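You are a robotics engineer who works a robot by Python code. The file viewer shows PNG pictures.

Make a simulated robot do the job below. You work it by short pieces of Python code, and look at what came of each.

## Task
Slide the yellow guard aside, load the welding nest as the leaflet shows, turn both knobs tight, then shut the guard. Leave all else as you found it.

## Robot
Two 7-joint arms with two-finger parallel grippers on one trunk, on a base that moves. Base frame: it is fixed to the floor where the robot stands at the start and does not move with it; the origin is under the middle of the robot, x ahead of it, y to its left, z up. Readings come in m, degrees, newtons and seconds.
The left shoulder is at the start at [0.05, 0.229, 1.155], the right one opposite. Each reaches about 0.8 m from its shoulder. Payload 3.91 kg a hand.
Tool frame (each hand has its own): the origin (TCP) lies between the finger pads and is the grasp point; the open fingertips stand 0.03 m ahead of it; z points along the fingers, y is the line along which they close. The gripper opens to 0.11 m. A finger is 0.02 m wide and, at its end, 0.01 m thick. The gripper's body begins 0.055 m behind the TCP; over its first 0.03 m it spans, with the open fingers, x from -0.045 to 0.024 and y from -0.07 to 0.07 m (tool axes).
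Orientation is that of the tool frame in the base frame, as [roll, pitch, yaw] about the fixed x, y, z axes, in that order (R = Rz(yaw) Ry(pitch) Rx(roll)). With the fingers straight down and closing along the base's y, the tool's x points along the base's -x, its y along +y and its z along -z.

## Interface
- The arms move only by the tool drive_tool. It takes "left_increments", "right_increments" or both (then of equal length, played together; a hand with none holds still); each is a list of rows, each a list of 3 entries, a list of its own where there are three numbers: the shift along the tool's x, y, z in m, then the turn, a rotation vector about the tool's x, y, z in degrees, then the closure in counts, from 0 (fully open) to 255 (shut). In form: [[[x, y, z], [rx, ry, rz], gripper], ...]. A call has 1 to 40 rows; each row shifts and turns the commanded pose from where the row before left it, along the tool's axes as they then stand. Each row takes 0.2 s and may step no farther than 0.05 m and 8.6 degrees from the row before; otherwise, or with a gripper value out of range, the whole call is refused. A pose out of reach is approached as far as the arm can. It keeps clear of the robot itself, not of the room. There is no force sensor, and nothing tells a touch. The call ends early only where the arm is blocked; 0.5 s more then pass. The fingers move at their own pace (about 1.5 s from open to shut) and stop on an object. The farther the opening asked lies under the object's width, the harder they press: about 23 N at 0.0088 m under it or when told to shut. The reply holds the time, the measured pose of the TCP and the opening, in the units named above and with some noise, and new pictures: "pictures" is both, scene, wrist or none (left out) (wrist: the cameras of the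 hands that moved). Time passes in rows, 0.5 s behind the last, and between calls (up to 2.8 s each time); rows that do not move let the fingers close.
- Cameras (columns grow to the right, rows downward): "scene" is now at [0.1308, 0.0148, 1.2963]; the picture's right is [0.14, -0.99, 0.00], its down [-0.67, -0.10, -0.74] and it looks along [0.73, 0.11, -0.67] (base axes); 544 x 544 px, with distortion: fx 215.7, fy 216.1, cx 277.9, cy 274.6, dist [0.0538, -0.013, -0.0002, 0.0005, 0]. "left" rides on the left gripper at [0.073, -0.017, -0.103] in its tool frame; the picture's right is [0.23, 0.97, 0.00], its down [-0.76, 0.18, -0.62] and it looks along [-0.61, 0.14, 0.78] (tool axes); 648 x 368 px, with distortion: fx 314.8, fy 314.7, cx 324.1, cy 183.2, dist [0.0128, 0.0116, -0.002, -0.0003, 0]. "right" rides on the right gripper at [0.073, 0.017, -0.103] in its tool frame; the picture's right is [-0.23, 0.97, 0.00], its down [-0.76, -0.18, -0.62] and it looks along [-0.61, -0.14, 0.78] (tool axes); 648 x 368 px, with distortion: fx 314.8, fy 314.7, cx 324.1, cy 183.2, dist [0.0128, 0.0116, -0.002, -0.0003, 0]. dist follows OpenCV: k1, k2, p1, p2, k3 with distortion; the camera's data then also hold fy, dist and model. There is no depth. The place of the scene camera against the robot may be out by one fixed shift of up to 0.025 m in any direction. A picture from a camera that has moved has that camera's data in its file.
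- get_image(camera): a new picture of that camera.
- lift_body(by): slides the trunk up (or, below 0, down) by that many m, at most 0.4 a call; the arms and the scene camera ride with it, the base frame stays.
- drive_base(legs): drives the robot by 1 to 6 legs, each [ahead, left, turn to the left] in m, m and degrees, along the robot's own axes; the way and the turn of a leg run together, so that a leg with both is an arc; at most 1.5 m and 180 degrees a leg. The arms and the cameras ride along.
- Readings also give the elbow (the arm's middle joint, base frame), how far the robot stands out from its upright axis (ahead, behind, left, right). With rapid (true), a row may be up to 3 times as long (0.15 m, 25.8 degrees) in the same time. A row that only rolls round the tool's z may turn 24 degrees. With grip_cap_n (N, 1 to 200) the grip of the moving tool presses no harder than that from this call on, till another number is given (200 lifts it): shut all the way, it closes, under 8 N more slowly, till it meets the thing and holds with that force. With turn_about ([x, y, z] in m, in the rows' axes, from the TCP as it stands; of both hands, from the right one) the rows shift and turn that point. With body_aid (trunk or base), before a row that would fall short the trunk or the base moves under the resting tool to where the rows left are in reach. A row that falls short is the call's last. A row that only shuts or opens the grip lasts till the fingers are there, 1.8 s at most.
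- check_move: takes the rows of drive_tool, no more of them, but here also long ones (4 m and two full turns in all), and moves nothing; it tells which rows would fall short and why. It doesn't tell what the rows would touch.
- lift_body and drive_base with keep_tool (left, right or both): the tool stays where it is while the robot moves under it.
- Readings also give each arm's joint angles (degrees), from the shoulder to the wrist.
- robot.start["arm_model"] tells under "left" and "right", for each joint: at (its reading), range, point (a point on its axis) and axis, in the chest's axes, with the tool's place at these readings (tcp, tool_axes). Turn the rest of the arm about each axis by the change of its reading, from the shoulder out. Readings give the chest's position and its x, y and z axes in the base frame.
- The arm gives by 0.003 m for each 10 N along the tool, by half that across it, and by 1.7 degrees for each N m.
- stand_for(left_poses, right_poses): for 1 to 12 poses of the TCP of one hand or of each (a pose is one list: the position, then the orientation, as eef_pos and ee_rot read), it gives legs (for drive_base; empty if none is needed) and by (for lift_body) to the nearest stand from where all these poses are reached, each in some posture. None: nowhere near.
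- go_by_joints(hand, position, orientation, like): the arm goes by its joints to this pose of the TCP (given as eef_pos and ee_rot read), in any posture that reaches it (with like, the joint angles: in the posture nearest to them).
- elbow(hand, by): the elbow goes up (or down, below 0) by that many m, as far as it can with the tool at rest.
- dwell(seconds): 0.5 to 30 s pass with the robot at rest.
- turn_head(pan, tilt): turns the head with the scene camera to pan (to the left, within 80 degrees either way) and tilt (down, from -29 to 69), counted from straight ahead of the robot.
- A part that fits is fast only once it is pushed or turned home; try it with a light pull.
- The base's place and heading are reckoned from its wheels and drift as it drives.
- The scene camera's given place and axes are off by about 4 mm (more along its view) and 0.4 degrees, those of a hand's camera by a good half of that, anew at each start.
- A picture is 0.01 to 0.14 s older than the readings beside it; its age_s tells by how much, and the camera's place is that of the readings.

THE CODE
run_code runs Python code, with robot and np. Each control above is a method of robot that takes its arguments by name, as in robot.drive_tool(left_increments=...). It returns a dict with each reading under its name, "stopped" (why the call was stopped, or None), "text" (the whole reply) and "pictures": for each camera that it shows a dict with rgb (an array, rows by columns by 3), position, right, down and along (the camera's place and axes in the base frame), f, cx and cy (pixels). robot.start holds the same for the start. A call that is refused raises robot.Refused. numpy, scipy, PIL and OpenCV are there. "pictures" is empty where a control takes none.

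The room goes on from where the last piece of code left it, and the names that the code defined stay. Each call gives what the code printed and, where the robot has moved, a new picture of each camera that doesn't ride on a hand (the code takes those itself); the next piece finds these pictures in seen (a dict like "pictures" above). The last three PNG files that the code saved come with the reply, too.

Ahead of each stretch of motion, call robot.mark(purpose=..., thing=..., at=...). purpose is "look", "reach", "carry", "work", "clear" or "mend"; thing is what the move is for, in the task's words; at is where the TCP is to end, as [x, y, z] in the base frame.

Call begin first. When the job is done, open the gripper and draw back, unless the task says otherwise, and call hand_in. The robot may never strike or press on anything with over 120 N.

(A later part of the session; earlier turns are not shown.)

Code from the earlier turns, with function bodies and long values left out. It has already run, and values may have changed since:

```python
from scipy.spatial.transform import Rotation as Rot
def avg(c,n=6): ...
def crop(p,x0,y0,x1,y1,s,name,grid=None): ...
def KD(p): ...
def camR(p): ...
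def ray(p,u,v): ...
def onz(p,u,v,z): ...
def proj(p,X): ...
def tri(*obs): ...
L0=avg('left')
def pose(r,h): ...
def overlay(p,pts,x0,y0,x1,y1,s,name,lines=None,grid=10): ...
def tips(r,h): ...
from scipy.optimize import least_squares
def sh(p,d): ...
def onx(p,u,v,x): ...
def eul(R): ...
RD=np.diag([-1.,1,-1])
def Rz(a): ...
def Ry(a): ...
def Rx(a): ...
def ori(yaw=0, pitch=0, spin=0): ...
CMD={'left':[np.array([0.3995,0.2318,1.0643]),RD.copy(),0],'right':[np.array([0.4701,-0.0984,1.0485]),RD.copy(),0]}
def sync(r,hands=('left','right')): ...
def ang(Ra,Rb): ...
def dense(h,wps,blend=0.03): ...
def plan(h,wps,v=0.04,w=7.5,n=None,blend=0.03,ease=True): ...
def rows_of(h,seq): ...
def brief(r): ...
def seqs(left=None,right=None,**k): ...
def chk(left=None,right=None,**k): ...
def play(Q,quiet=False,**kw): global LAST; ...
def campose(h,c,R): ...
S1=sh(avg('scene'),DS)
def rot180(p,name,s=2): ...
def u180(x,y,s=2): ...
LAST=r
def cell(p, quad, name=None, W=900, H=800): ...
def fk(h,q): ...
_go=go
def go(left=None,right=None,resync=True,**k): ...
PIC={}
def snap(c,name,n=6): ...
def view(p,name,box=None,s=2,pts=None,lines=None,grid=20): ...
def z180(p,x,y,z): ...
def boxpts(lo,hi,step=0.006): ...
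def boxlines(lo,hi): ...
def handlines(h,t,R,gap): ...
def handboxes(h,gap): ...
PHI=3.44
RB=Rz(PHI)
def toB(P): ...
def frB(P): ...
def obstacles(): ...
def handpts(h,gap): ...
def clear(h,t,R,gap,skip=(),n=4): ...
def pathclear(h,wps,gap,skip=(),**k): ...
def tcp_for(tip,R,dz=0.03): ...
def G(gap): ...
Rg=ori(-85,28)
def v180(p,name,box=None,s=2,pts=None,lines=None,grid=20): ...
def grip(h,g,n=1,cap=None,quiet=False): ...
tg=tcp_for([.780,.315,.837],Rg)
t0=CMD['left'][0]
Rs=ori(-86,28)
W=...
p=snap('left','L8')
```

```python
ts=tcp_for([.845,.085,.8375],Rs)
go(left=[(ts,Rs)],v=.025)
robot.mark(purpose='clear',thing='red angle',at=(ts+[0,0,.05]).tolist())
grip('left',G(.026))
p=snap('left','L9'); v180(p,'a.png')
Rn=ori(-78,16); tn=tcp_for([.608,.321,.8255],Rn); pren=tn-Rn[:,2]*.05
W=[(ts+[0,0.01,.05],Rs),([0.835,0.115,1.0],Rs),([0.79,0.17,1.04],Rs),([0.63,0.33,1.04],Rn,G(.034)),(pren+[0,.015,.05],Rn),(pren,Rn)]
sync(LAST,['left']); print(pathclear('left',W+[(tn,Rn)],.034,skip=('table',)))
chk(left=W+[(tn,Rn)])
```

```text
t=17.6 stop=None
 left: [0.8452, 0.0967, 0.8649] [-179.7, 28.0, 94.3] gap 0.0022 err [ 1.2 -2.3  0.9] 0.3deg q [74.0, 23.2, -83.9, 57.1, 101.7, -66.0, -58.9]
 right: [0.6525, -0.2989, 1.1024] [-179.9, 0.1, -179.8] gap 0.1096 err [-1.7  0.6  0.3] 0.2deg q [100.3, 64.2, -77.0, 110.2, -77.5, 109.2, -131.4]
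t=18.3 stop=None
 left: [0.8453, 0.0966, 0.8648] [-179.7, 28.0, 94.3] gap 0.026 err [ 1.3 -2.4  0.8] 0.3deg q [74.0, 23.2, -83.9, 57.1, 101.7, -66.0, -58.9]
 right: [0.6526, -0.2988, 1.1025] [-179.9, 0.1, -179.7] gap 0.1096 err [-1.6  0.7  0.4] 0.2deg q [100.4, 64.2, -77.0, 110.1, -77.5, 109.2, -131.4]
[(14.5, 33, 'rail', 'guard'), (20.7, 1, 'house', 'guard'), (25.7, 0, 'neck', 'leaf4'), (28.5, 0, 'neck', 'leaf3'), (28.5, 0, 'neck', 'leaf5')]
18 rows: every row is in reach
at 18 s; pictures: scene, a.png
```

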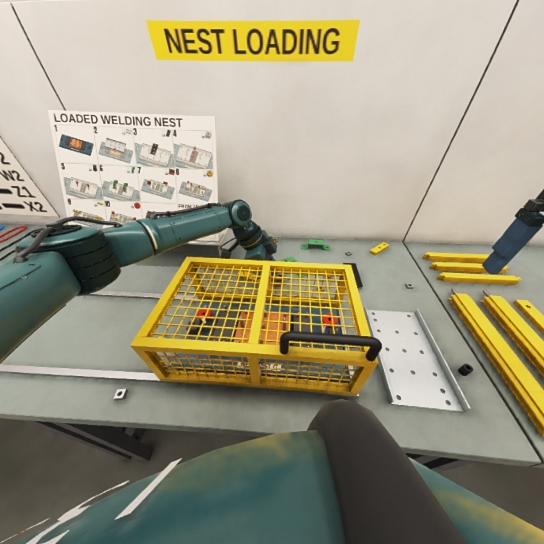

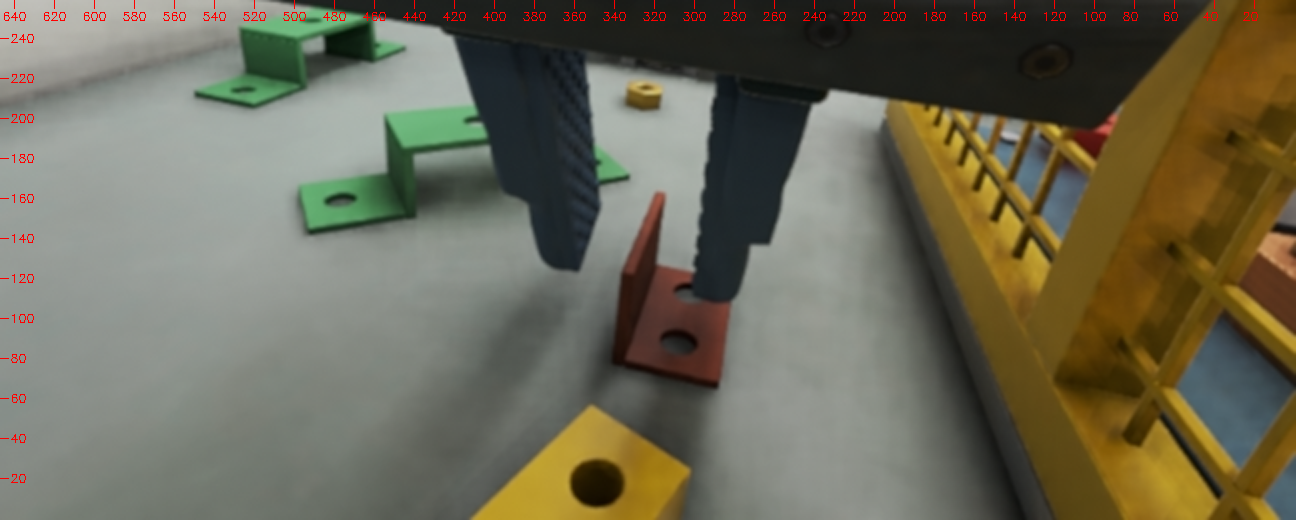

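```python
LOG=[]
_play=play
def play(Q,**k):
    a={h:(CMD[h][0].copy(),CMD[h][1].copy()) for h in Q}; r0={k_:v for k_,v in LAST.items() if k_!='pictures'}
    r=_play(Q,**k); LOG.append((a,{h:q[-1] for h,q in Q.items()},r0,{k_:v for k_,v in r.items() if k_!='pictures'})); return r
def brief(r):
    s=f"t={r['clock']} stop={r['stopped']} chest={r['chest position']} tilt={np.round(np.degrees(r['chest axes'][2][:2]),2)}"
    for h in('left','right'):
        t,R=pose(r,h); s+=f"\n {h[0]}: {r[h+'_eef_pos']} {r[h+'_ee_rot']} gap {r[h+'_finger_gap']} err {((t-CMD[h][0])*1000).round(1)} {np.degrees(Rot.from_matrix(R@CMD[h][1].T).as_rotvec()).round(1)} q {np.round(r[h+'_joint angles']).astype(int).tolist()}"
    print(s)
robot.mark(purpose='reach',thing='brass nut in the track of the guard',at=tn.tolist())
go(left=W)
p=snap('left','L10'); v180(p,'a.png',pts=[[.608,.321,.827]])
v180(p,'b.png',(260,20,380,130),8,pts=[[.608,.321,.827]],grid=10)
```

```text
t=22.0 stop=None chest=[0.2506, 0.0014, 1.1577] tilt=[0. 0.]
 l: [0.6022, 0.3433, 0.9036] [179.7, 15.9, 101.7] gap 0.034 err [-1.2  0.7  1.2] [ 0.2 -0.3 -0.2] q [74, 87, -87, 120, 94, -67, -48]
 r: [0.6526, -0.2988, 1.1025] [-179.9, 0.1, -179.7] gap 0.1096 err [-1.6  0.7  0.4] [-0.1 -0.2  0. ] q [100, 64, -77, 110, -78, 109, -131]
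at 22 s; pictures: scene, a.png, b.png
```

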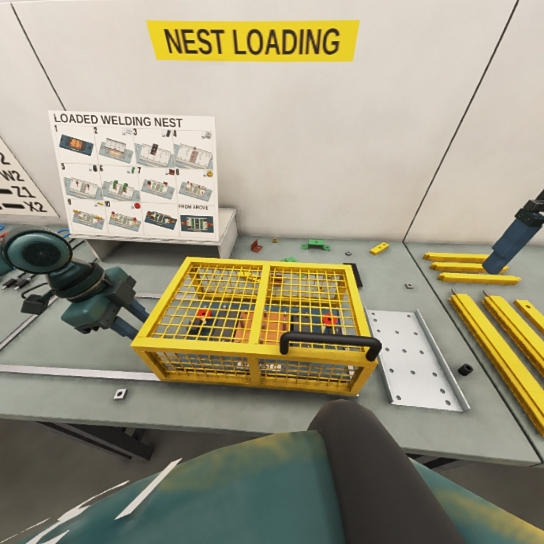

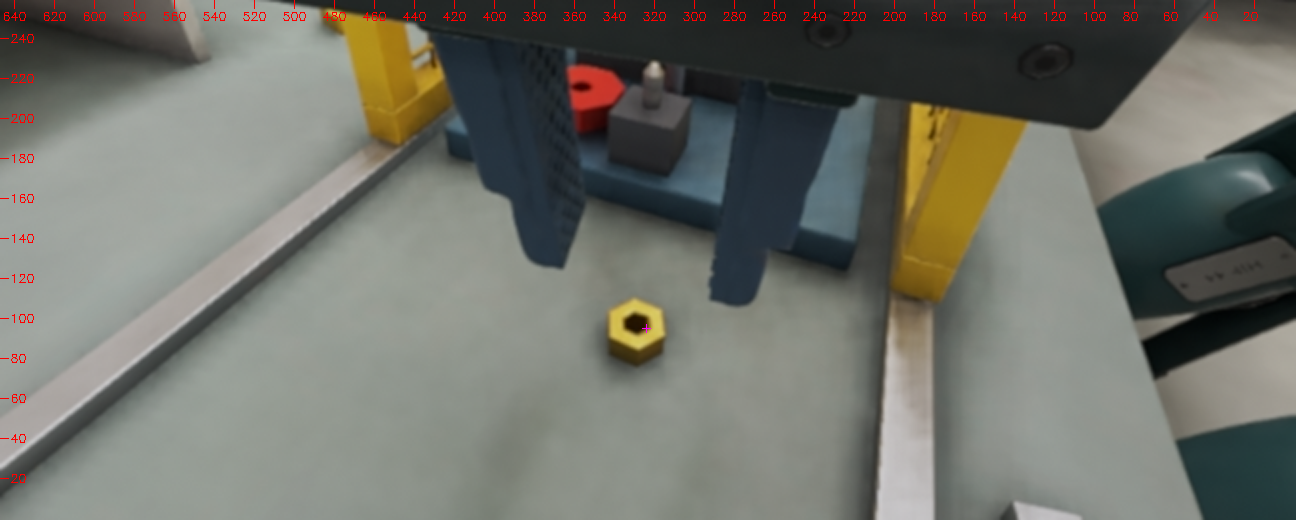

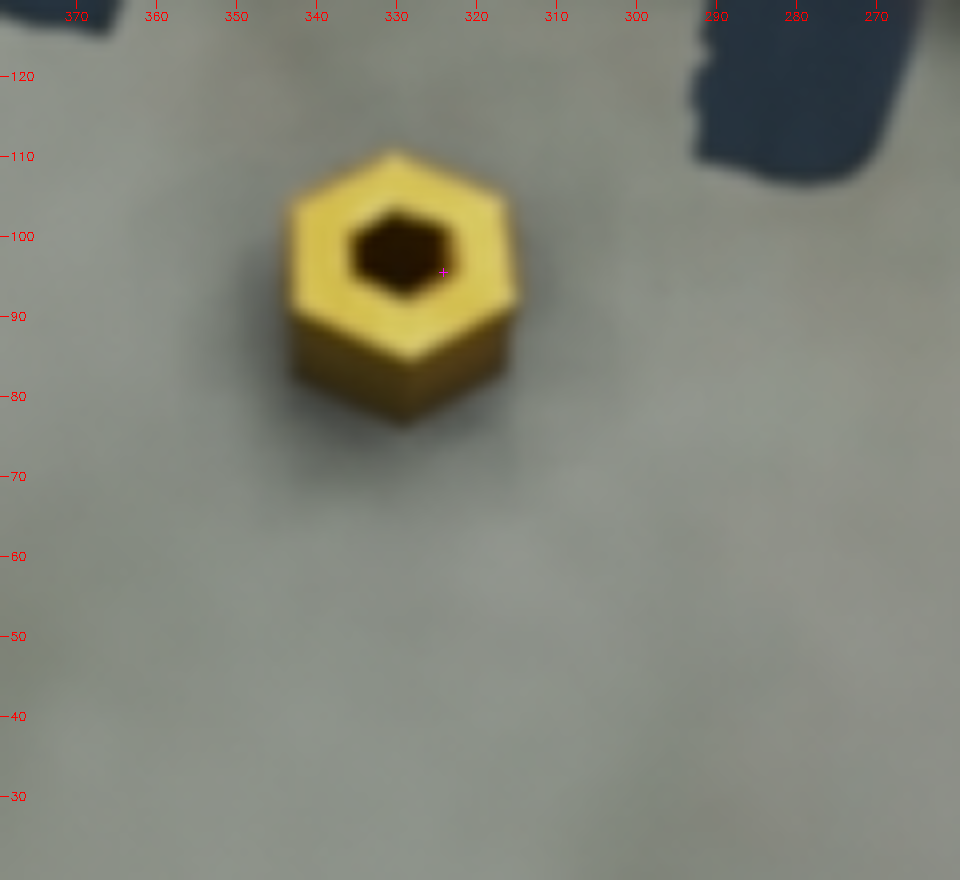

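```python
def polyfit(p,uvs,z,n):
    P=np.array([onz(p,u,v,z) for u,v in uvs]); c=P.mean(0); d=P-c
    a=np.angle(np.mean(np.exp(1j*n*np.arctan2(d[:,1],d[:,0]))))/n
    r=np.linalg.norm(d,axis=1).mean()
    return c.round(4), round(float((np.degrees(a)+180/n)%(360/n)),1), round(2*r*np.cos(np.pi/n),4)
print(polyfit(p,[(330,110.5),(316.5,104.5),(314.7,92),(328.3,84.7),(343.3,91),(343,103.7)],.828,6))
print(onz(p,328.3,84.7,.828),onz(p,329,76.3,.82), tri((p,329.2,97.8),(L0,353,197)))
```

```text
(array([0.6113, 0.3215, 0.828 ]), 28.7, np.float64(0.0167))
[0.60675849 0.32984703 0.828     ] [0.60678684 0.32982971 0.82      ] (array([0.6101, 0.3213, 0.8257]), [0.0019, 0.0019])
at 22 s; pictures: none, as the robot has not moved
```

```python
Rn=ori(-67,24); tn=tcp_for([.6113,.3215,.8262],Rn)
tn+= -Rn[:,0]*0.0+np.array([np.cos(np.radians(-67)),np.sin(np.radians(-67)),0])*0.003
print(clear('left',tn,Rn,.034))
W=[(tn-Rn[:,2]*.02,Rn),(tn,Rn)]
sync(LAST,['left']); print(pathclear('left',W,.034,skip=('table',)))
go(left=W,v=.02)
p=snap('left','L11'); v180(p,'a.png')
```

```text
[(2.1, 'tip-1', 'table'), (2.1, 'tip1', 'table'), (14.6, 'rail', 'guard'), (21.8, 'fin-1', 'table')]
[(14.6, 5, 'rail', 'guard'), (22.5, 5, 'tip-1', 'guard'), (24.8, 5, 'house', 'guard'), (27.8, 5, 'fin-1', 'guard'), (34.5, 5, 'tip-1', 'nest')]
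t=23.3 stop=None chest=[0.2506, 0.0014, 1.1577] tilt=[0. 0.]
 l: [0.6087, 0.3297, 0.8529] [179.9, 23.8, 113.1] gap 0.034 err [ 1.  -0.3 -0.7] [ 0.2 -0.   0.1] q [66, 86, -92, 117, 93, -49, -42]
 r: [0.6525, -0.2989, 1.1025] [-179.9, 0.1, -179.7] gap 0.1096 err [-1.7  0.6  0.4] [-0.1 -0.2  0. ] q [100, 64, -77, 110, -78, 109, -131]
at 23 s; pictures: scene, a.png
```

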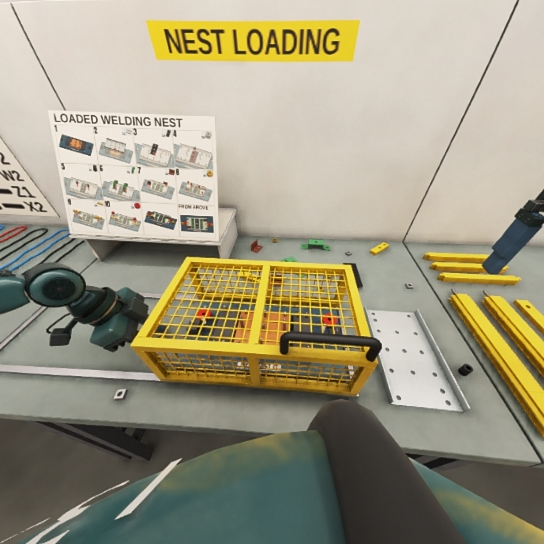

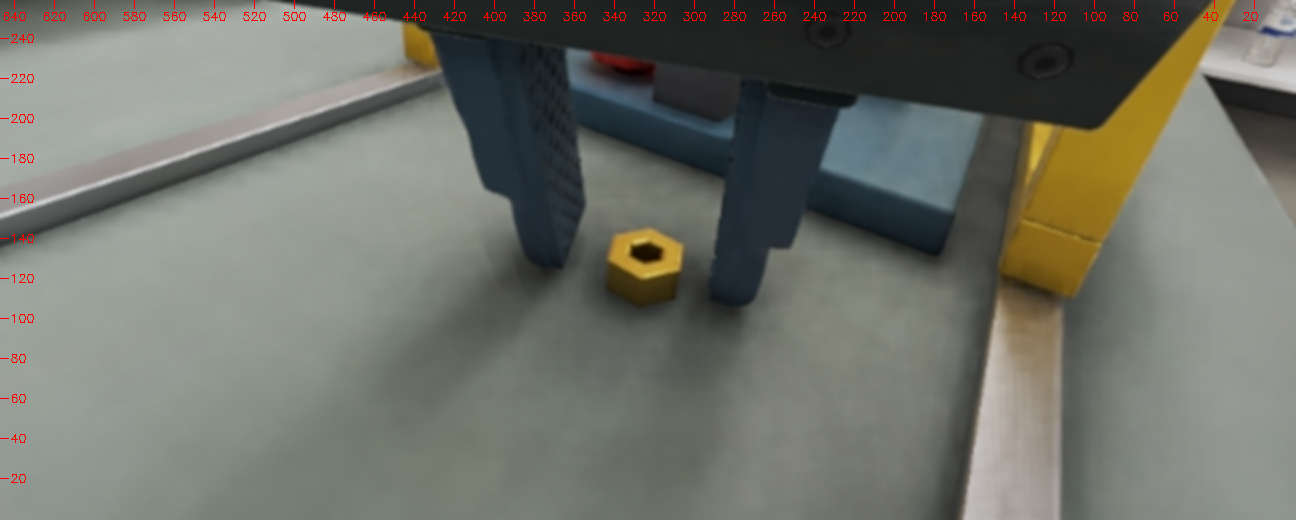

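```python
grip('left',255,cap=15)
p8=PIC['L8']
print('greenB',[onz(p8,*a).round(4) for a in [(360,122,.822),(342,114,.822),(373,106,.822),(473,93,.822),(411,133,.846)]],'nutB',onz(p8,277.5,144.5,.828))
Rs2=ori(-80,24); ts2=tcp_for([.84,.02,.8262],Rs2)
print(clear('left',ts2,Rs2,.03))
sync(LAST,['left']); t0=CMD['left'][0]
W=[(t0-Rn[:,2]*.05+[0,0,.01],Rn),([0.61,0.36,1.035],Rn),([0.79,0.12,1.04],Rs2),([0.832,0.05,1.0],Rs2),(ts2+[0,0,.025],Rs2),(ts2+[0,0,.0005],Rs2)]
print(pathclear('left',W,.017,skip=('table',))); chk(left=W)
p=snap('left','L12'); v180(p,'a.png')
```

```text
t=24.3 stop=None chest=[0.2507, 0.0014, 1.1577] tilt=[0. 0.]
 l: [0.6083, 0.33, 0.8526] [179.9, 24.3, 113.3] gap 0.0186 err [ 0.6  0.  -1. ] [-0.2 -0.2  0.3] q [66, 86, -92, 117, 94, -49, -42]
 r: [0.6526, -0.2989, 1.1025] [-179.9, 0.1, -179.7] gap 0.1096 err [-1.6  0.6  0.4] [-0.1 -0.2  0. ] q [100, 64, -77, 110, -78, 109, -131]
greenB [array([0.8871, 0.0111, 0.822 ]), array([0.8705, 0.0152, 0.822 ]), array([0.8887, 0.0334, 0.822 ]), array([0.9438, 0.0713, 0.822 ]), array([0.9131, 0.0451, 0.846 ])] nutB [ 0.82846141 -0.04366569  0.828     ]
[(2.1, 'tip-1', 'table'), (2.1, 'tip1', 'table'), (2.3, 'house', 'guard'), (8.3, 'rail', 'guard')]
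[(2.3, 36, 'house', 'guard'), (7.6, 34, 'rail', 'guard'), (16.5, 37, 'neck', 'guard'), (17.6, 35, 'cam', 'guard'), (28.4, 0, 'tip-1', 'guard')]
20 rows: every row is in reach
at 24 s; pictures: scene, a.png
```

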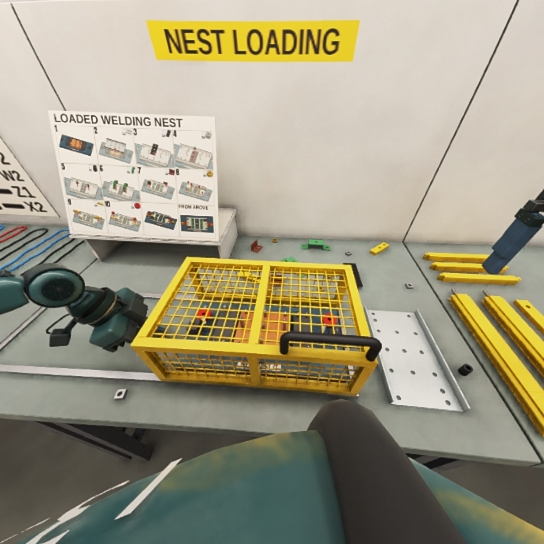

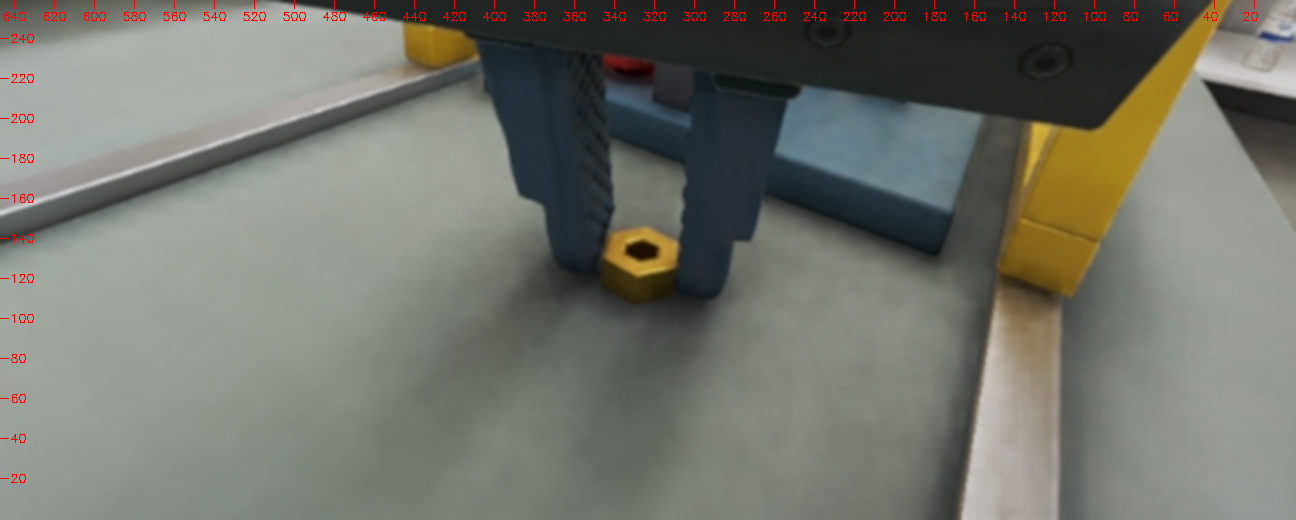

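```python
Rs2=ori(-90,24); ts2=tcp_for([.840,.012,.8262],Rs2)
W=[(t0-Rn[:,2]*.05+[0,0,.01],Rn)]
robot.mark(purpose='carry',thing='brass nut, out of the track of the guard',at=ts2.tolist())
W=[(t0-Rn[:,2]*.05+[0,0,.01],Rn),([0.61,0.36,1.035],Rn),([0.79,0.12,1.04],Rs2),([0.835,0.045,1.0],Rs2),(ts2+[0,0,.03],Rs2)]
print(pathclear('left',W+[(ts2,Rs2)],.017,skip=('table',)))
go(left=W)
p=snap('left','L13'); v180(p,'a.png',pts=[[.84,.012,.82]])
```

```text
[(11.7, 36, 'house', 'guard'), (14.9, 35, 'rail', 'guard'), (28.4, 0, 'tip-1', 'guard'), (30.8, 37, 'neck', 'guard'), (33.7, 0, 'fin-1', 'guard')]
t=28.6 stop=None chest=[0.2507, 0.0014, 1.1576] tilt=[0. 0.]
 l: [0.8376, 0.024, 0.8789] [-179.7, 23.7, 90.0] gap 0.0186 err [-2.4 -0.2 -4.7] [ 0.3  0.3 -0.1] q [77, 12, -85, 53, 98, -70, -54]
 r: [0.6526, -0.2988, 1.1025] [-179.9, 0.1, -179.7] gap 0.1096 err [-1.6  0.7  0.4] [-0.1 -0.2  0. ] q [100, 64, -77, 110, -78, 109, -131]
at 29 s; pictures: scene, a.png
```

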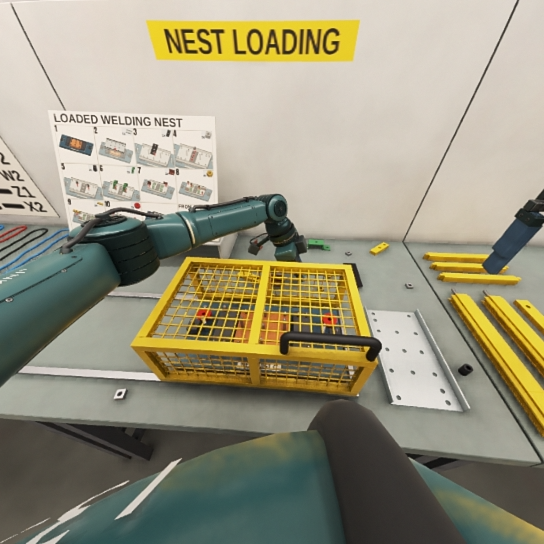

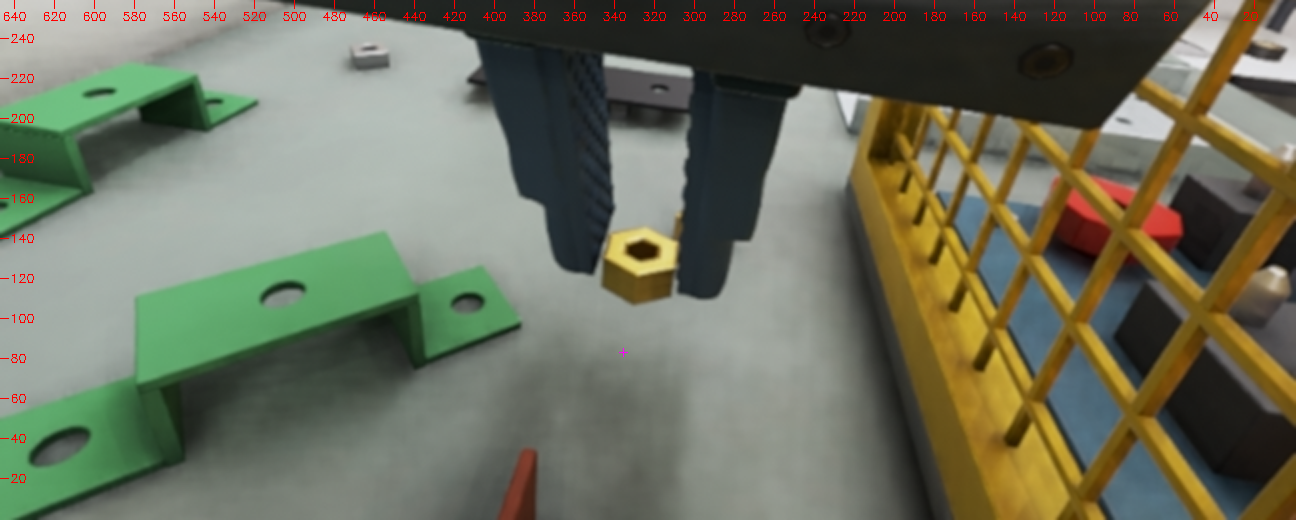

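```python
def T4(t,R): M=np.eye(4); M[:3,:3]=R; M[:3,3]=t; return M
def chain(h,x,log):
    a=log[0][0][h]; M=T4(a[0]+x[:3],Rot.from_rotvec(x[3:]).as_matrix()@a[1]); out=[]
    for a,b,r0,r1 in log:
        M=M@np.linalg.inv(T4(*a[h]))@T4(b[h][0],b[h][1]); t,R=pose(r1,h)
        out.append(np.r_[(t-M[:3,3])*1000,np.degrees(Rot.from_matrix(R@M[:3,:3].T).as_rotvec())])
    return np.array(out),M
lg=[l for l in LOG if 'left' in l[0]]
f=least_squares(lambda x:(chain('left',x,lg)[0]*[1,1,1,3,3,3]).ravel(),np.zeros(6),x_scale=.001)
print(f.x[:3]*1000,np.degrees(f.x[3:])); print(chain('left',f.x,lg)[0].round(2))
```

```text
[-1.28932181  0.57830037 -0.5145612 ] [ 0.34873755 -0.17345828 -0.1013275 ]
[[-0.25 -0.04  0.95 -0.19 -0.09 -0.12]
 [ 0.8  -0.49  0.29  0.03 -0.09  0.02]
 [ 0.4  -0.19 -0.01 -0.43 -0.29  0.22]
 [-0.95  0.73 -1.24 -0.13 -0.02  0.1 ]]
at 29 s; pictures: none, as the robot has not moved
```

```python
LOG0={'left':0,'right':0}
def refit(h,verbose=False):
    lg=[l for l in LOG[LOG0[h]:] if h in l[0]][-25:]
    if not lg: return
    f=least_squares(lambda x:(chain(h,x,lg)[0]*[1,1,1,3,3,3]).ravel(),np.zeros(6),x_scale=.001,loss='soft_l1')
    res,M=chain(h,f.x,lg)
    if verbose: print('refit',h,((M[:3,3]-CMD[h][0])*1000).round(2),round(ang(M[:3,:3],CMD[h][1]),2)); print(res.round(1)[-6:])
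    CMD[h][0]=M[:3,3].copy(); CMD[h][1]=M[:3,:3].copy()
def go(left=None,right=None,**k): return _go(left=left,right=right,**k)
refit('left',True)
go(left=[(ts2+[0,0,.0005],Rs2)],v=.02)
robot.mark(purpose='clear',thing='brass nut',at=(ts2+[0,0,.05]).tolist())
grip('left',G(.028))
p=snap('left','L14'); v180(p,'a.png',pts=[[.84,.012,.828]])
# the square nut in front of the track
print(polyfit(L0,[(382.7,125),(396.7,126),(395.7,137),(381.7,136)],.828,4))
crop(L0,365,110,415,150,16,'b.png',5)
```

```text
refit left [-1.37 -0.92 -3.22] 0.54
[[-0.2 -0.   0.9 -0.2 -0.1 -0.1]
 [ 0.8 -0.5  0.2  0.  -0.1  0. ]
 [ 0.4 -0.2 -0.1 -0.4 -0.3  0.2]
 [-1.   0.7 -1.5 -0.1  0.   0.1]]
t=29.6 stop=None chest=[0.2512, 0.0002, 1.1556] tilt=[0. 0.]
 l: [0.8396, 0.024, 0.854] [-179.9, 24.2, 90.3] gap 0.0186 err [-0.4 -0.2 -0.1] [-0.2  0.1  0.3] q [75, 11, -87, 50, 99, -67, -56]
 r: [0.6526, -0.2988, 1.1027] [-179.9, 0.1, -179.8] gap 0.1096 err [-1.6  0.7  0.6] [-0.1 -0.2 -0.1] q [100, 64, -77, 110, -77, 109, -131]
t=30.1 stop=None chest=[0.2512, 0.0002, 1.1556] tilt=[0. 0.]
 l: [0.8404, 0.0247, 0.8545] [180.0, 24.2, 90.3] gap 0.0277 err [0.4 0.5 0.4] [-0.2 -0.   0.3] q [75, 11, -87, 50, 99, -67, -57]
 r: [0.6526, -0.2988, 1.1025] [-179.9, 0.1, -179.7] gap 0.1096 err [-1.6  0.7  0.4] [-0.1 -0.2  0. ] q [100, 64, -77, 110, -77, 109, -131]
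(array([0.4938, 0.3337, 0.828 ]), 11.7, np.float64(0.0162))
at 30 s; pictures: scene, a.png, b.png
```

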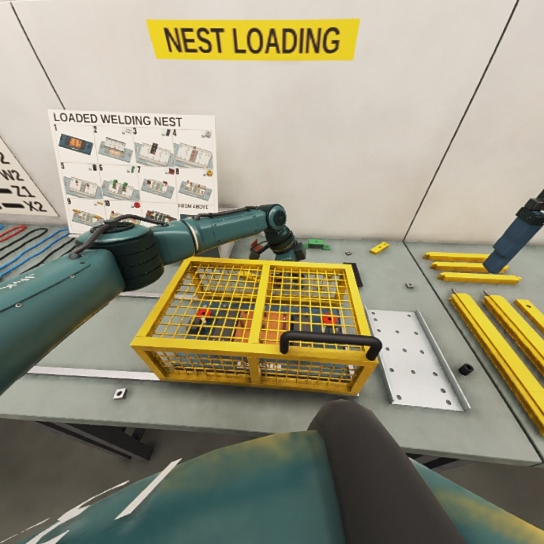

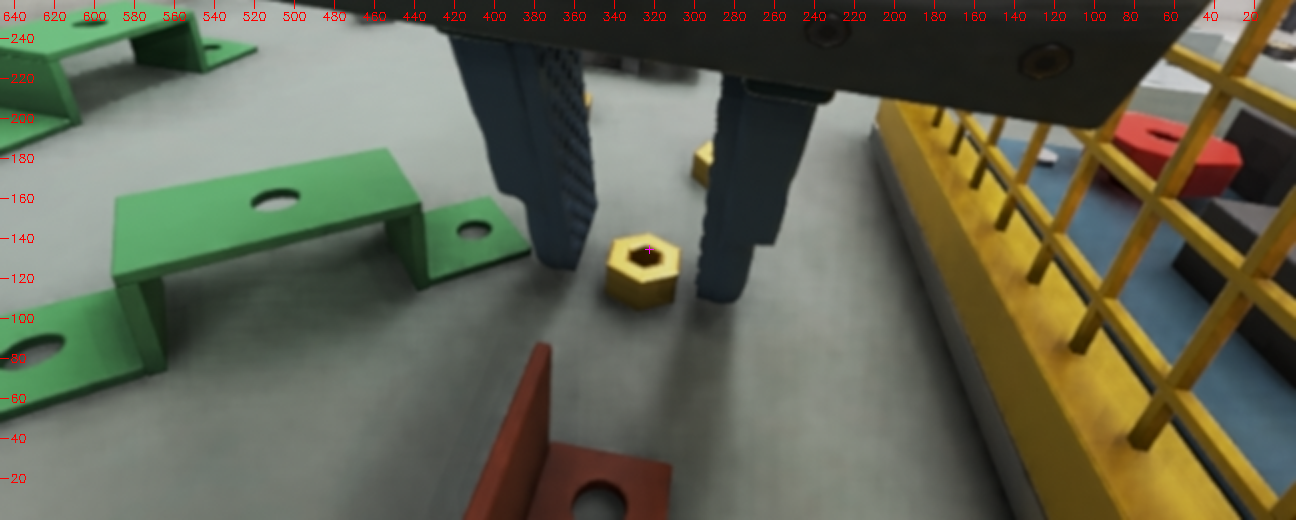

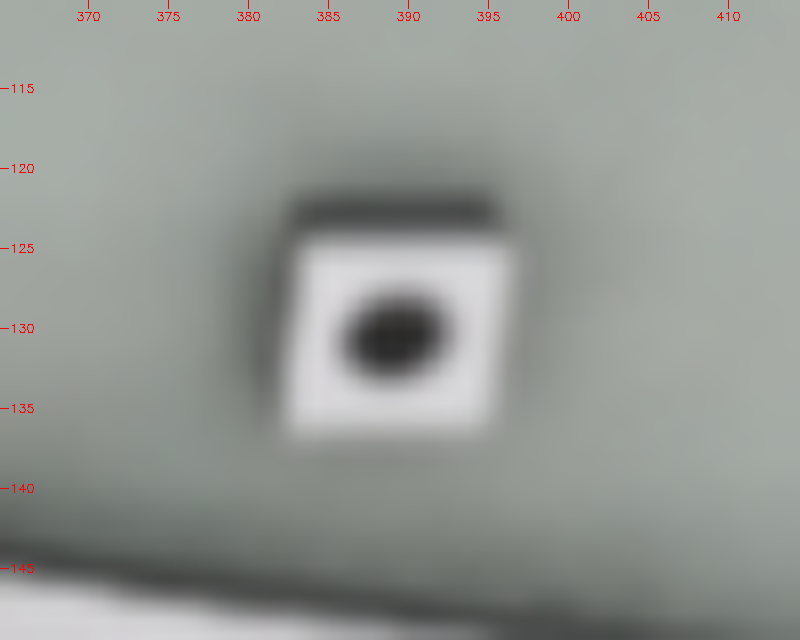

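```python
S6=PIC['S6']
crop(S6,270,320,390,370,10,'a.png',5); crop(S1,280,225,370,265,13,'b.png',5)
```

```text
at 30 s; pictures: a.png, b.png
```

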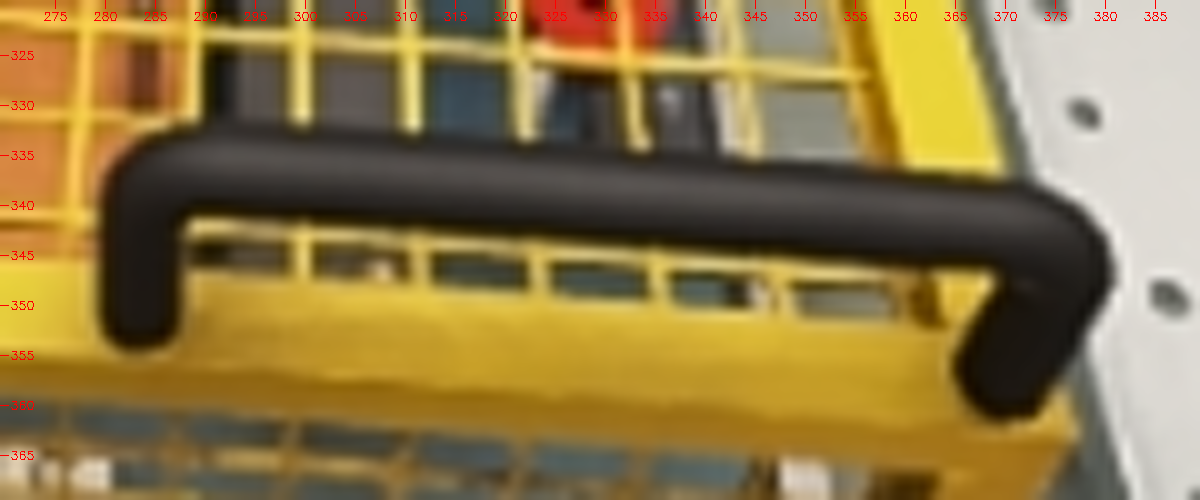

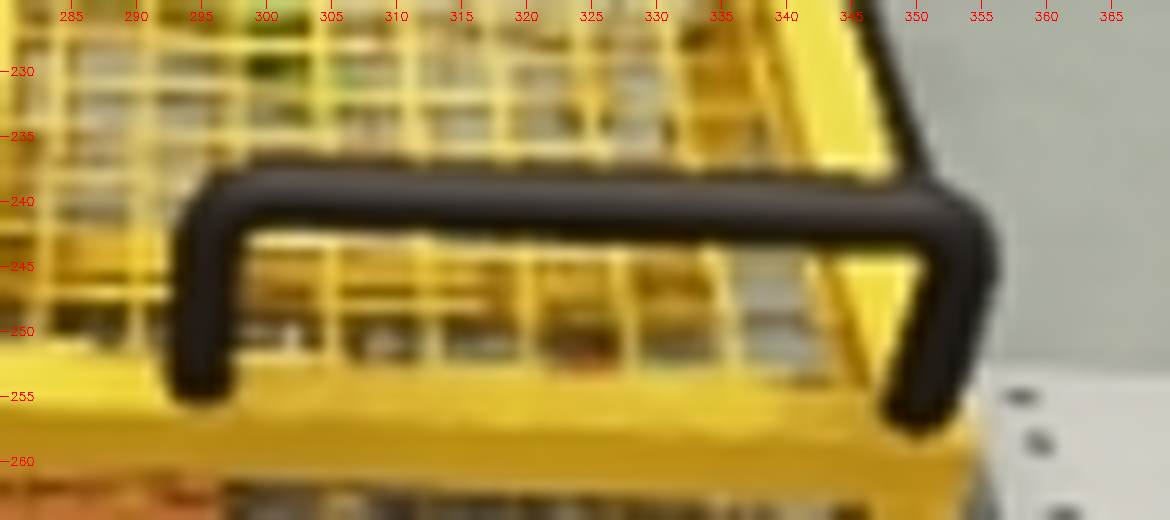

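```python
fl=tri((S6,283.6,350.7),(S1,295,253.6)); fr=tri((S6,369.6,357),(S1,350.2,256)); print(fl,fr,toB(fl[0]),toB(fr[0]))
def ona(p,u,v,a):
    o,d=ray(p,u,v); o=toB(o); d=d@RB; return o+d*(a-o[0])/d[0]
a=0.0105
print(ona(S6,330,339.2,a),ona(S1,325,240.5,a),ona(S6,330,334.7,a),ona(S6,330,343.7,a))
sync(LAST,['right']); LOG0['right']=len(LOG); CMD['right'][1]=Rz(.2)@RD
refit('left',True)
Rh=ori(PHI-90,-20); th=tcp_for(frB([a,-.32,1.006]),Rh,0.012)
Rq=ori(-78,12); tq=tcp_for([.4938,.3337,.8245],Rq); preq=tq-Rq[:,2]*.045
WL=[(ts2+[0,.008,.05],Rs2),([0.835,0.05,1.0],Rs2),([0.78,0.14,1.04],Rs2,G(.032)),([0.52,0.35,1.04],Rq),(preq+[0,.015,.06],Rq),(preq,Rq)]
WR=[([.60,-.2,1.10],ori(-45,-10),G(.07)),(th-Rh[:,2]*.055,Rh,G(.045))]
print(pathclear('left',WL+[(tq,Rq)],.03,skip=('table',)))
print(pathclear('right',WR+[(th,Rh)],.045,skip=('table','handle')))
chk(left=WL+[(tq,Rq)]); chk(right=WR+[(th,Rh),(th+RB@[0,.39,0],Rh)])
```

```text
(array([0.5487, 0.0325, 0.9607]), [0.0008, 0.0008]) (array([ 0.5593, -0.098 ,  0.9598]), [0.0009, 0.0009]) [ 0.01272021 -0.24169875  0.9607    ] [ 0.01547068 -0.37259965  0.9598    ]
[ 0.0105     -0.30652482  1.00729619] [ 0.0105     -0.30596101  1.00296311] [ 0.0105     -0.30480693  1.01830239] [ 0.0105     -0.30832404  0.99575066]
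refit left [0.14 0.15 0.19] 0.09
[[-0.1 -0.   1.  -0.1 -0.1 -0.2]
 [ 0.9 -0.4  0.3  0.1 -0.1 -0. ]
 [ 0.5 -0.1 -0.  -0.4 -0.3  0.2]
 [-1.2  0.5 -1.7 -0.1 -0.   0. ]
 [-0.5 -0.3 -0.3 -0.1  0.1  0.2]
 [ 0.3  0.4  0.2 -0.1 -0.   0.2]]
[(-1.4, 40, 'tip1', 'rail_f'), (12.0, 0, 'house', 'guard'), (15.2, 0, 'rail', 'guard'), (15.7, 40, 'fin1', 'rail_f'), (31.3, 10, 'tip-1', 'guard')]
[(20.7, 27, 'tip1', 'guard'), (23.9, 27, 'tip-1', 'guard'), (41.0, 27, 'fin1', 'guard'), (42.7, 27, 'fin-1', 'guard'), (88.9, 27, 'rail', 'guard')]
21 rows: every row is in reach
24 rows: right hand would fall short: row 21, 22, 23, 24 (row 21: the arm would meet the other arm; short by 0.041 m and 0.0 degrees; no clear posture reaches the last pose from here; it does with the base 0.0 m ahead and 0.2 to the left; with body_aid the robot looks for a place from which the rows are in reach)
at 30 s; pictures: scene
```

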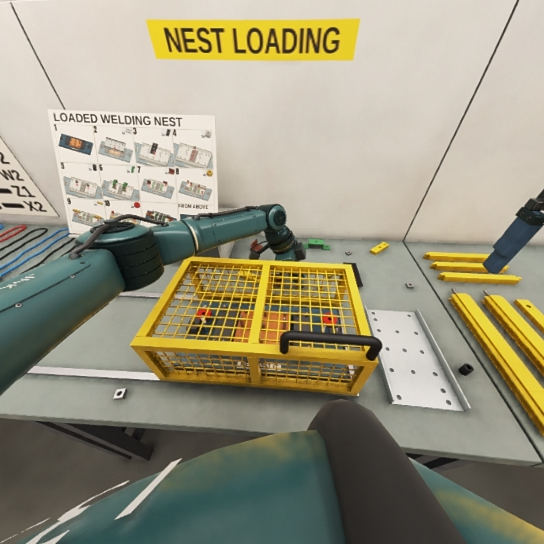

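```python
a=0.013; th=tcp_for(frB([a,-.32,1.003]),Rh,0.012)
WR=[([.60,-.2,1.10],ori(-45,-10),G(.07)),(th-Rh[:,2]*.055,Rh,G(.045))]
WL=[(ts2+[0,.008,.05],Rs2),([0.835,0.05,1.0],Rs2),([0.78,0.14,1.04],Rs2,G(.027)),([0.52,0.35,1.04],Rq),(preq+[0,.015,.06],Rq),(preq,Rq)]
robot.mark(purpose='reach',thing='square nut beside the track of the guard',at=tq.tolist())
go(left=WL,right=WR)
p=snap('left','L15'); v180(p,'a.png',pts=[[.4938,.3337,.828]])
v180(p,'b.png',(260,40,400,140),8,pts=[[.4938,.3337,.828]],grid=10)
q=snap('right','R3'); v180(q,'c.png',lines=[frB([[a,-.24,1.003],[a,-.37,1.003]])])
```

```text
t=34.9 stop=None chest=[0.2511, 0.0002, 1.1557] tilt=[0. 0.]
 l: [0.4904, 0.3484, 0.8969] [179.9, 12.2, 102.0] gap 0.0277 err [-0.2 -0.6 -1. ] [-0.2 -0.1  0. ] q [79, 106, -99, 139, 86, -66, -47]
 r: [0.5549, -0.0687, 1.0656] [-179.7, -20.2, 93.2] gap 0.0448 err [-0.2 -0.2 -0.4] [ 0.2  0.3 -0.1] q [102, 45, -83, 131, -71, 76, -6]
at 35 s; pictures: scene, a.png, b.png, c.png
```

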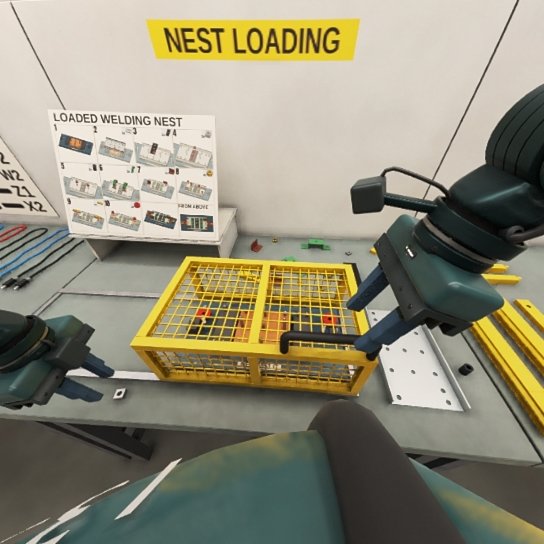

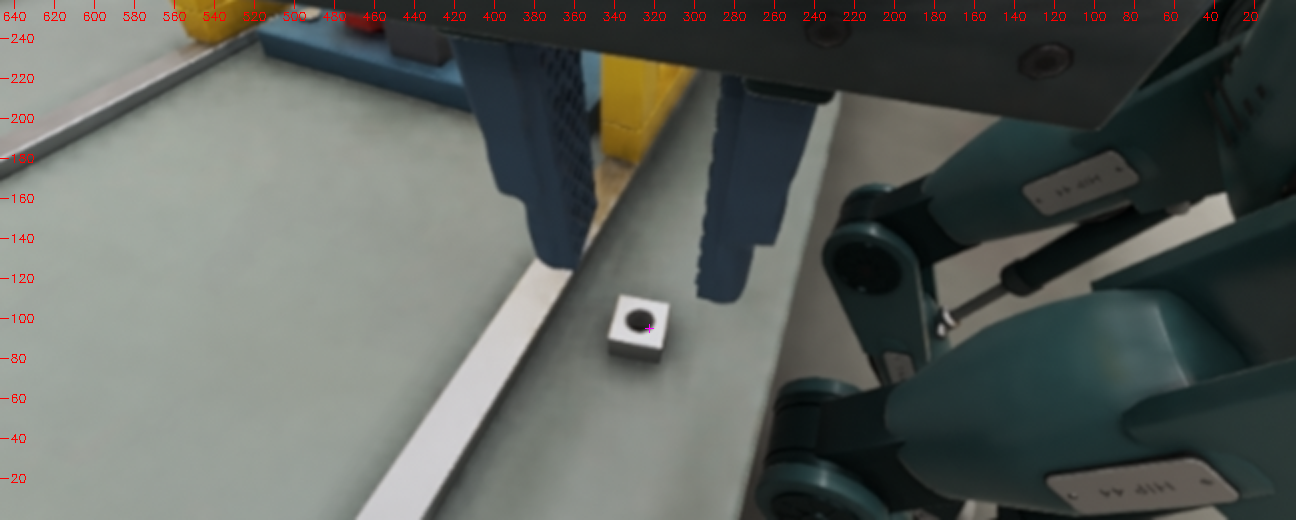

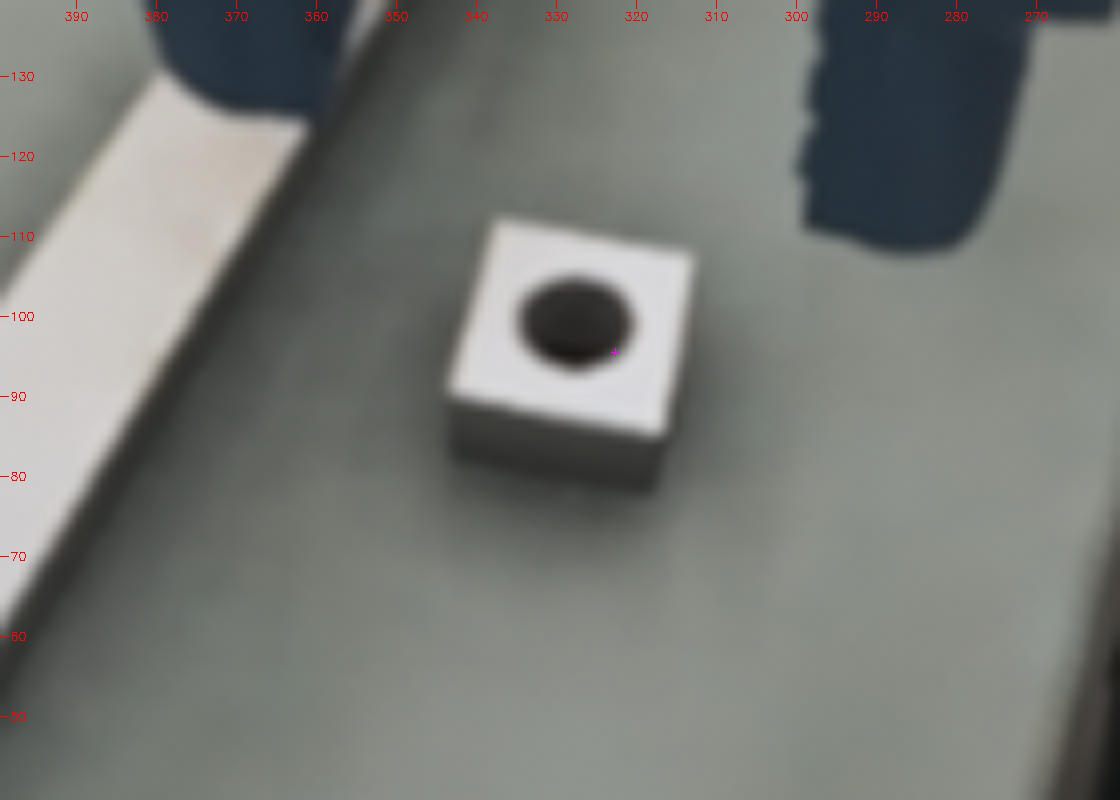

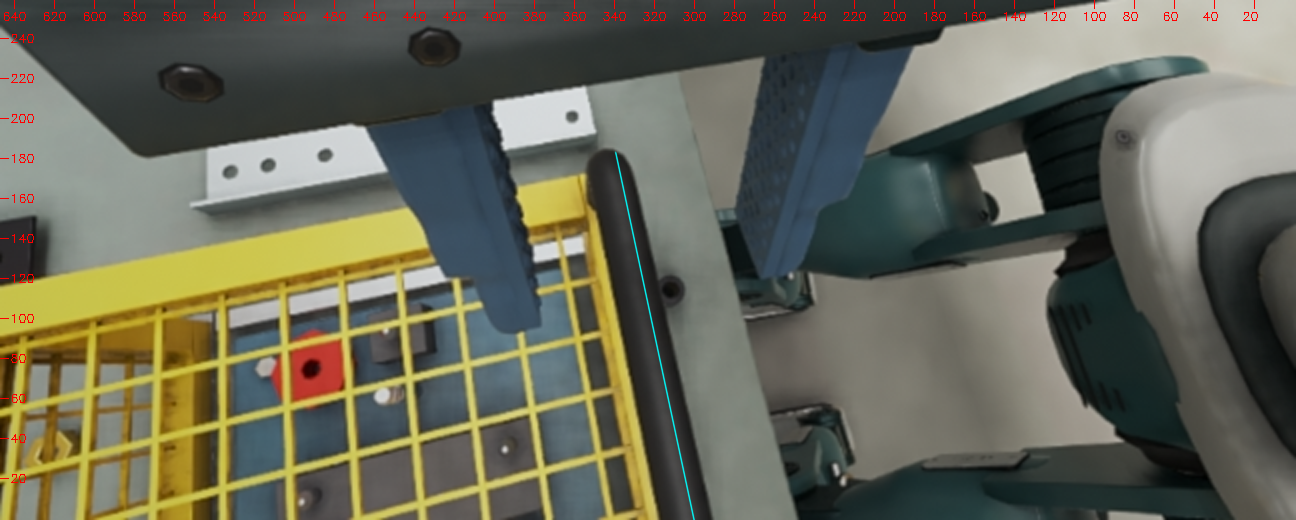

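```python
c,hd,af=polyfit(p,[(337.7,112.3),(312.7,107.7),(316.3,84.7),(343.7,90.3)],.827,4); print(c,hd,af)
print(onz(p,343.7,90.3,.827),onz(p,343,82,.82))
print('rail',toB(onz(p,361,123,.826)),toB(onz(p,399,60,.826)),toB(onz(p,399,53,.82)),toB(onz(p,379,130,.826)),'nut',toB(c))
print('handle',ona(q,341.5,160,.0),toB(onz(q,342,160,1.003)),toB(onz(q,306,0,1.003)))
```

```text
[0.4978 0.332  0.827 ] 14.4 0.0159
[0.50349469 0.34160617 0.827     ] [0.50268062 0.34216116 0.82      ]
rail [0.00624317 0.05140404 0.826     ] [0.00562844 0.09705715 0.826     ] [0.00585147 0.09782241 0.82      ] [0.01941775 0.0508533  0.826     ] nut [-0.0201171   0.06031577  0.827     ]
handle [ 0.         -0.40692079  0.79743674] [ 0.01733947 -0.35567487  1.003     ] [ 0.01579456 -0.2690332   1.003     ]
at 35 s; pictures: none, as the robot has not moved
```

```python
refit('left')
Rq=ori(-76.5,12); tq=tcp_for(np.array([c[0]-.0015,c[1]-.0012,.824]),Rq)
a=0.0165; th=tcp_for(frB([a,-.32,1.003]),Rh,0.012)
go(left=[(tq-Rq[:,2]*.02,Rq),(tq,Rq)],right=[(th,Rh)],v=.02)
p=snap('left','L16'); v180(p,'a.png')
q=snap('right','R4'); v180(q,'b.png')
```

```text
t=36.1 stop=None chest=[0.2512, 0.0002, 1.1557] tilt=[0.01 0.  ]
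 l: [0.4942, 0.3355, 0.8519] [-179.8, 12.2, 103.5] gap 0.0277 err [-0.6 -1.4 -1.4] [-0.2  0.1 -0. ] q [74, 100, -105, 137, 77, -58, -40]
 r: [0.5568, -0.0506, 1.0132] [-179.6, -20.3, 93.1] gap 0.0448 err [-0.6 -1.1 -1.1] [ 0.3  0.4 -0.2] q [96, 41, -89, 132, -81, 71, -2]
at 36 s; pictures: scene, a.png, b.png
```

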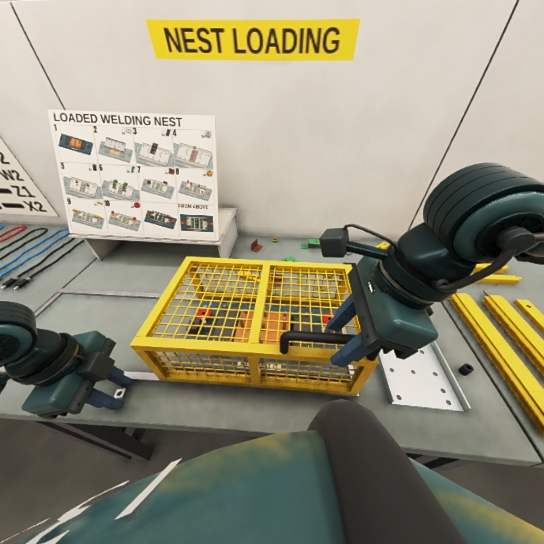

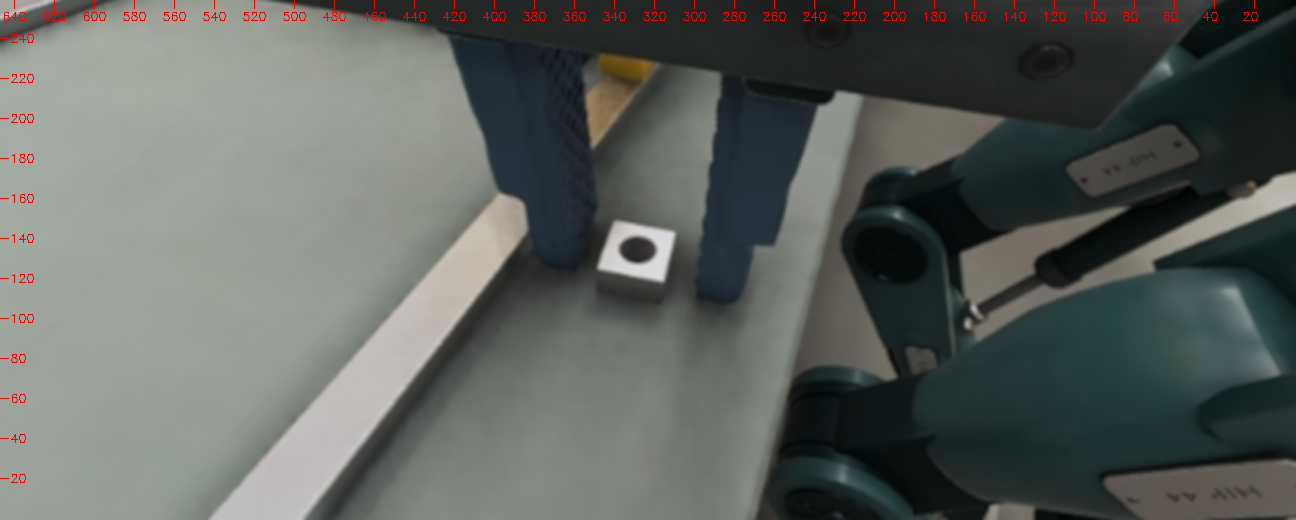

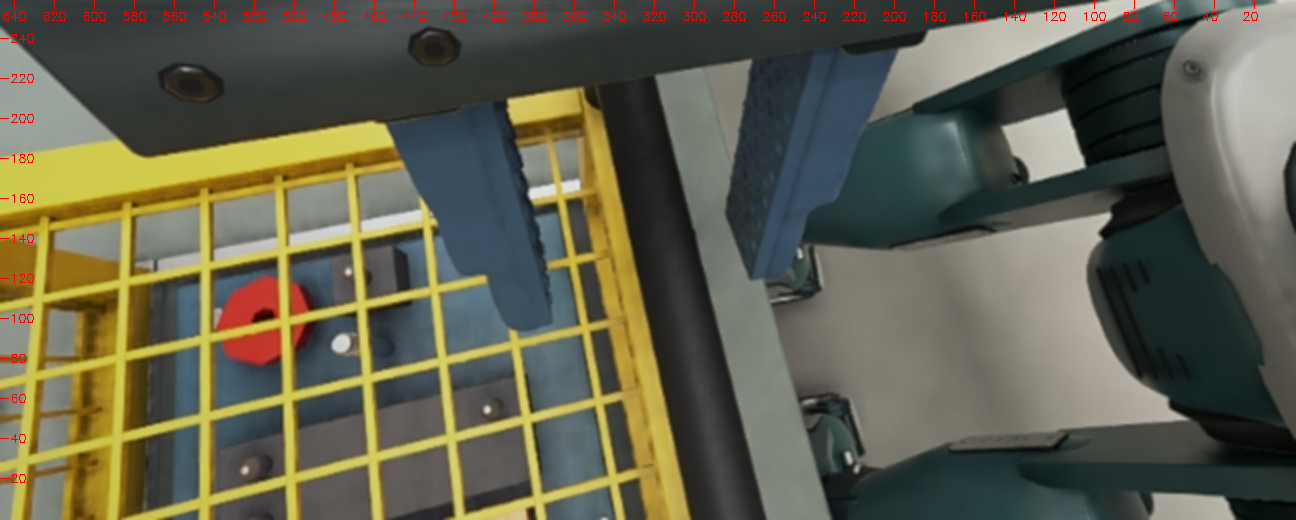

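```python
def totool(p,X):
    t,R=pose(p['r'],p['cam']); return (np.array(X)-t)@R
for uv in [(315.5,110),(287.5,10),(331,180)]:
    X=onz(q,*uv,1.003); print(toB(X).round(4),totool(q,X).round(4))
print(q['rgb'][110,285:345,0], q['rgb'][10,260:320,0])
```

```text
[ 0.0171 -0.3014  1.003 ] [0.0187 0.0013 0.0178]
[ 0.015  -0.2635  1.003 ] [ 0.0542 -0.001   0.0309]
[ 0.0171 -0.3324  1.003 ] [-0.0103  0.0014  0.007 ]
[124 123 122 121 120 123 121  75  34  27  29  30  33  36  39  44  47  51
  54  56  57  59  58  56  55  53  51  47  44  41  40  37  36  35  34  32
  33  33  33  35  43  86 144 166 170 173 177 179 184 189 189 171 134 149
 187 192 192 192 193 191] [131 131 131 131 132 133 122  76  39  34  35  36  38  41  44  47  51  54
  57  61  65  67  70  73  74  74  73  69  65  60  55  51  48  45  44  43
  41  41  40  40  40  41  42  46  83 150 188 190 189 192 195 197 198 201
 203 191 180 177 177 180]
at 36 s; pictures: none, as the robot has not moved
```

```python
play({'left':[(CMD['left'][0],CMD['left'][1],255)]*4,'right':[(CMD['right'][0]+RB@[-.0012,0,0],CMD['right'][1],255)]*4},grip_cap_n=200)
p=snap('left','L17'); v180(p,'a.png')
RLw=ori(-78,12); pLw=np.array([0.60,0.58,1.10])
WL=[(tq+[0,0.005,.06],Rq),([0.50,0.42,1.03],Rq),(pLw,RLw)]
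chk(left=WL)
```

```text
t=37.0 stop=None chest=[0.2508, 0.0002, 1.1557] tilt=[-0.02  0.  ]
 l: [0.4928, 0.3355, 0.8541] [-179.9, 12.2, 103.5] gap 0.0156 err [-2.  -1.4  0.8] [-0.2  0.  -0. ] q [74, 100, -105, 137, 77, -58, -40]
 r: [0.5543, -0.0505, 1.0147] [-179.8, -20.3, 93.5] gap 0.0142 err [-1.9 -0.9  0.4] [0.3 0.2 0.1] q [97, 41, -89, 132, -82, 71, -2]
12 rows: every row is in reach
at 37 s; pictures: scene, a.png
```

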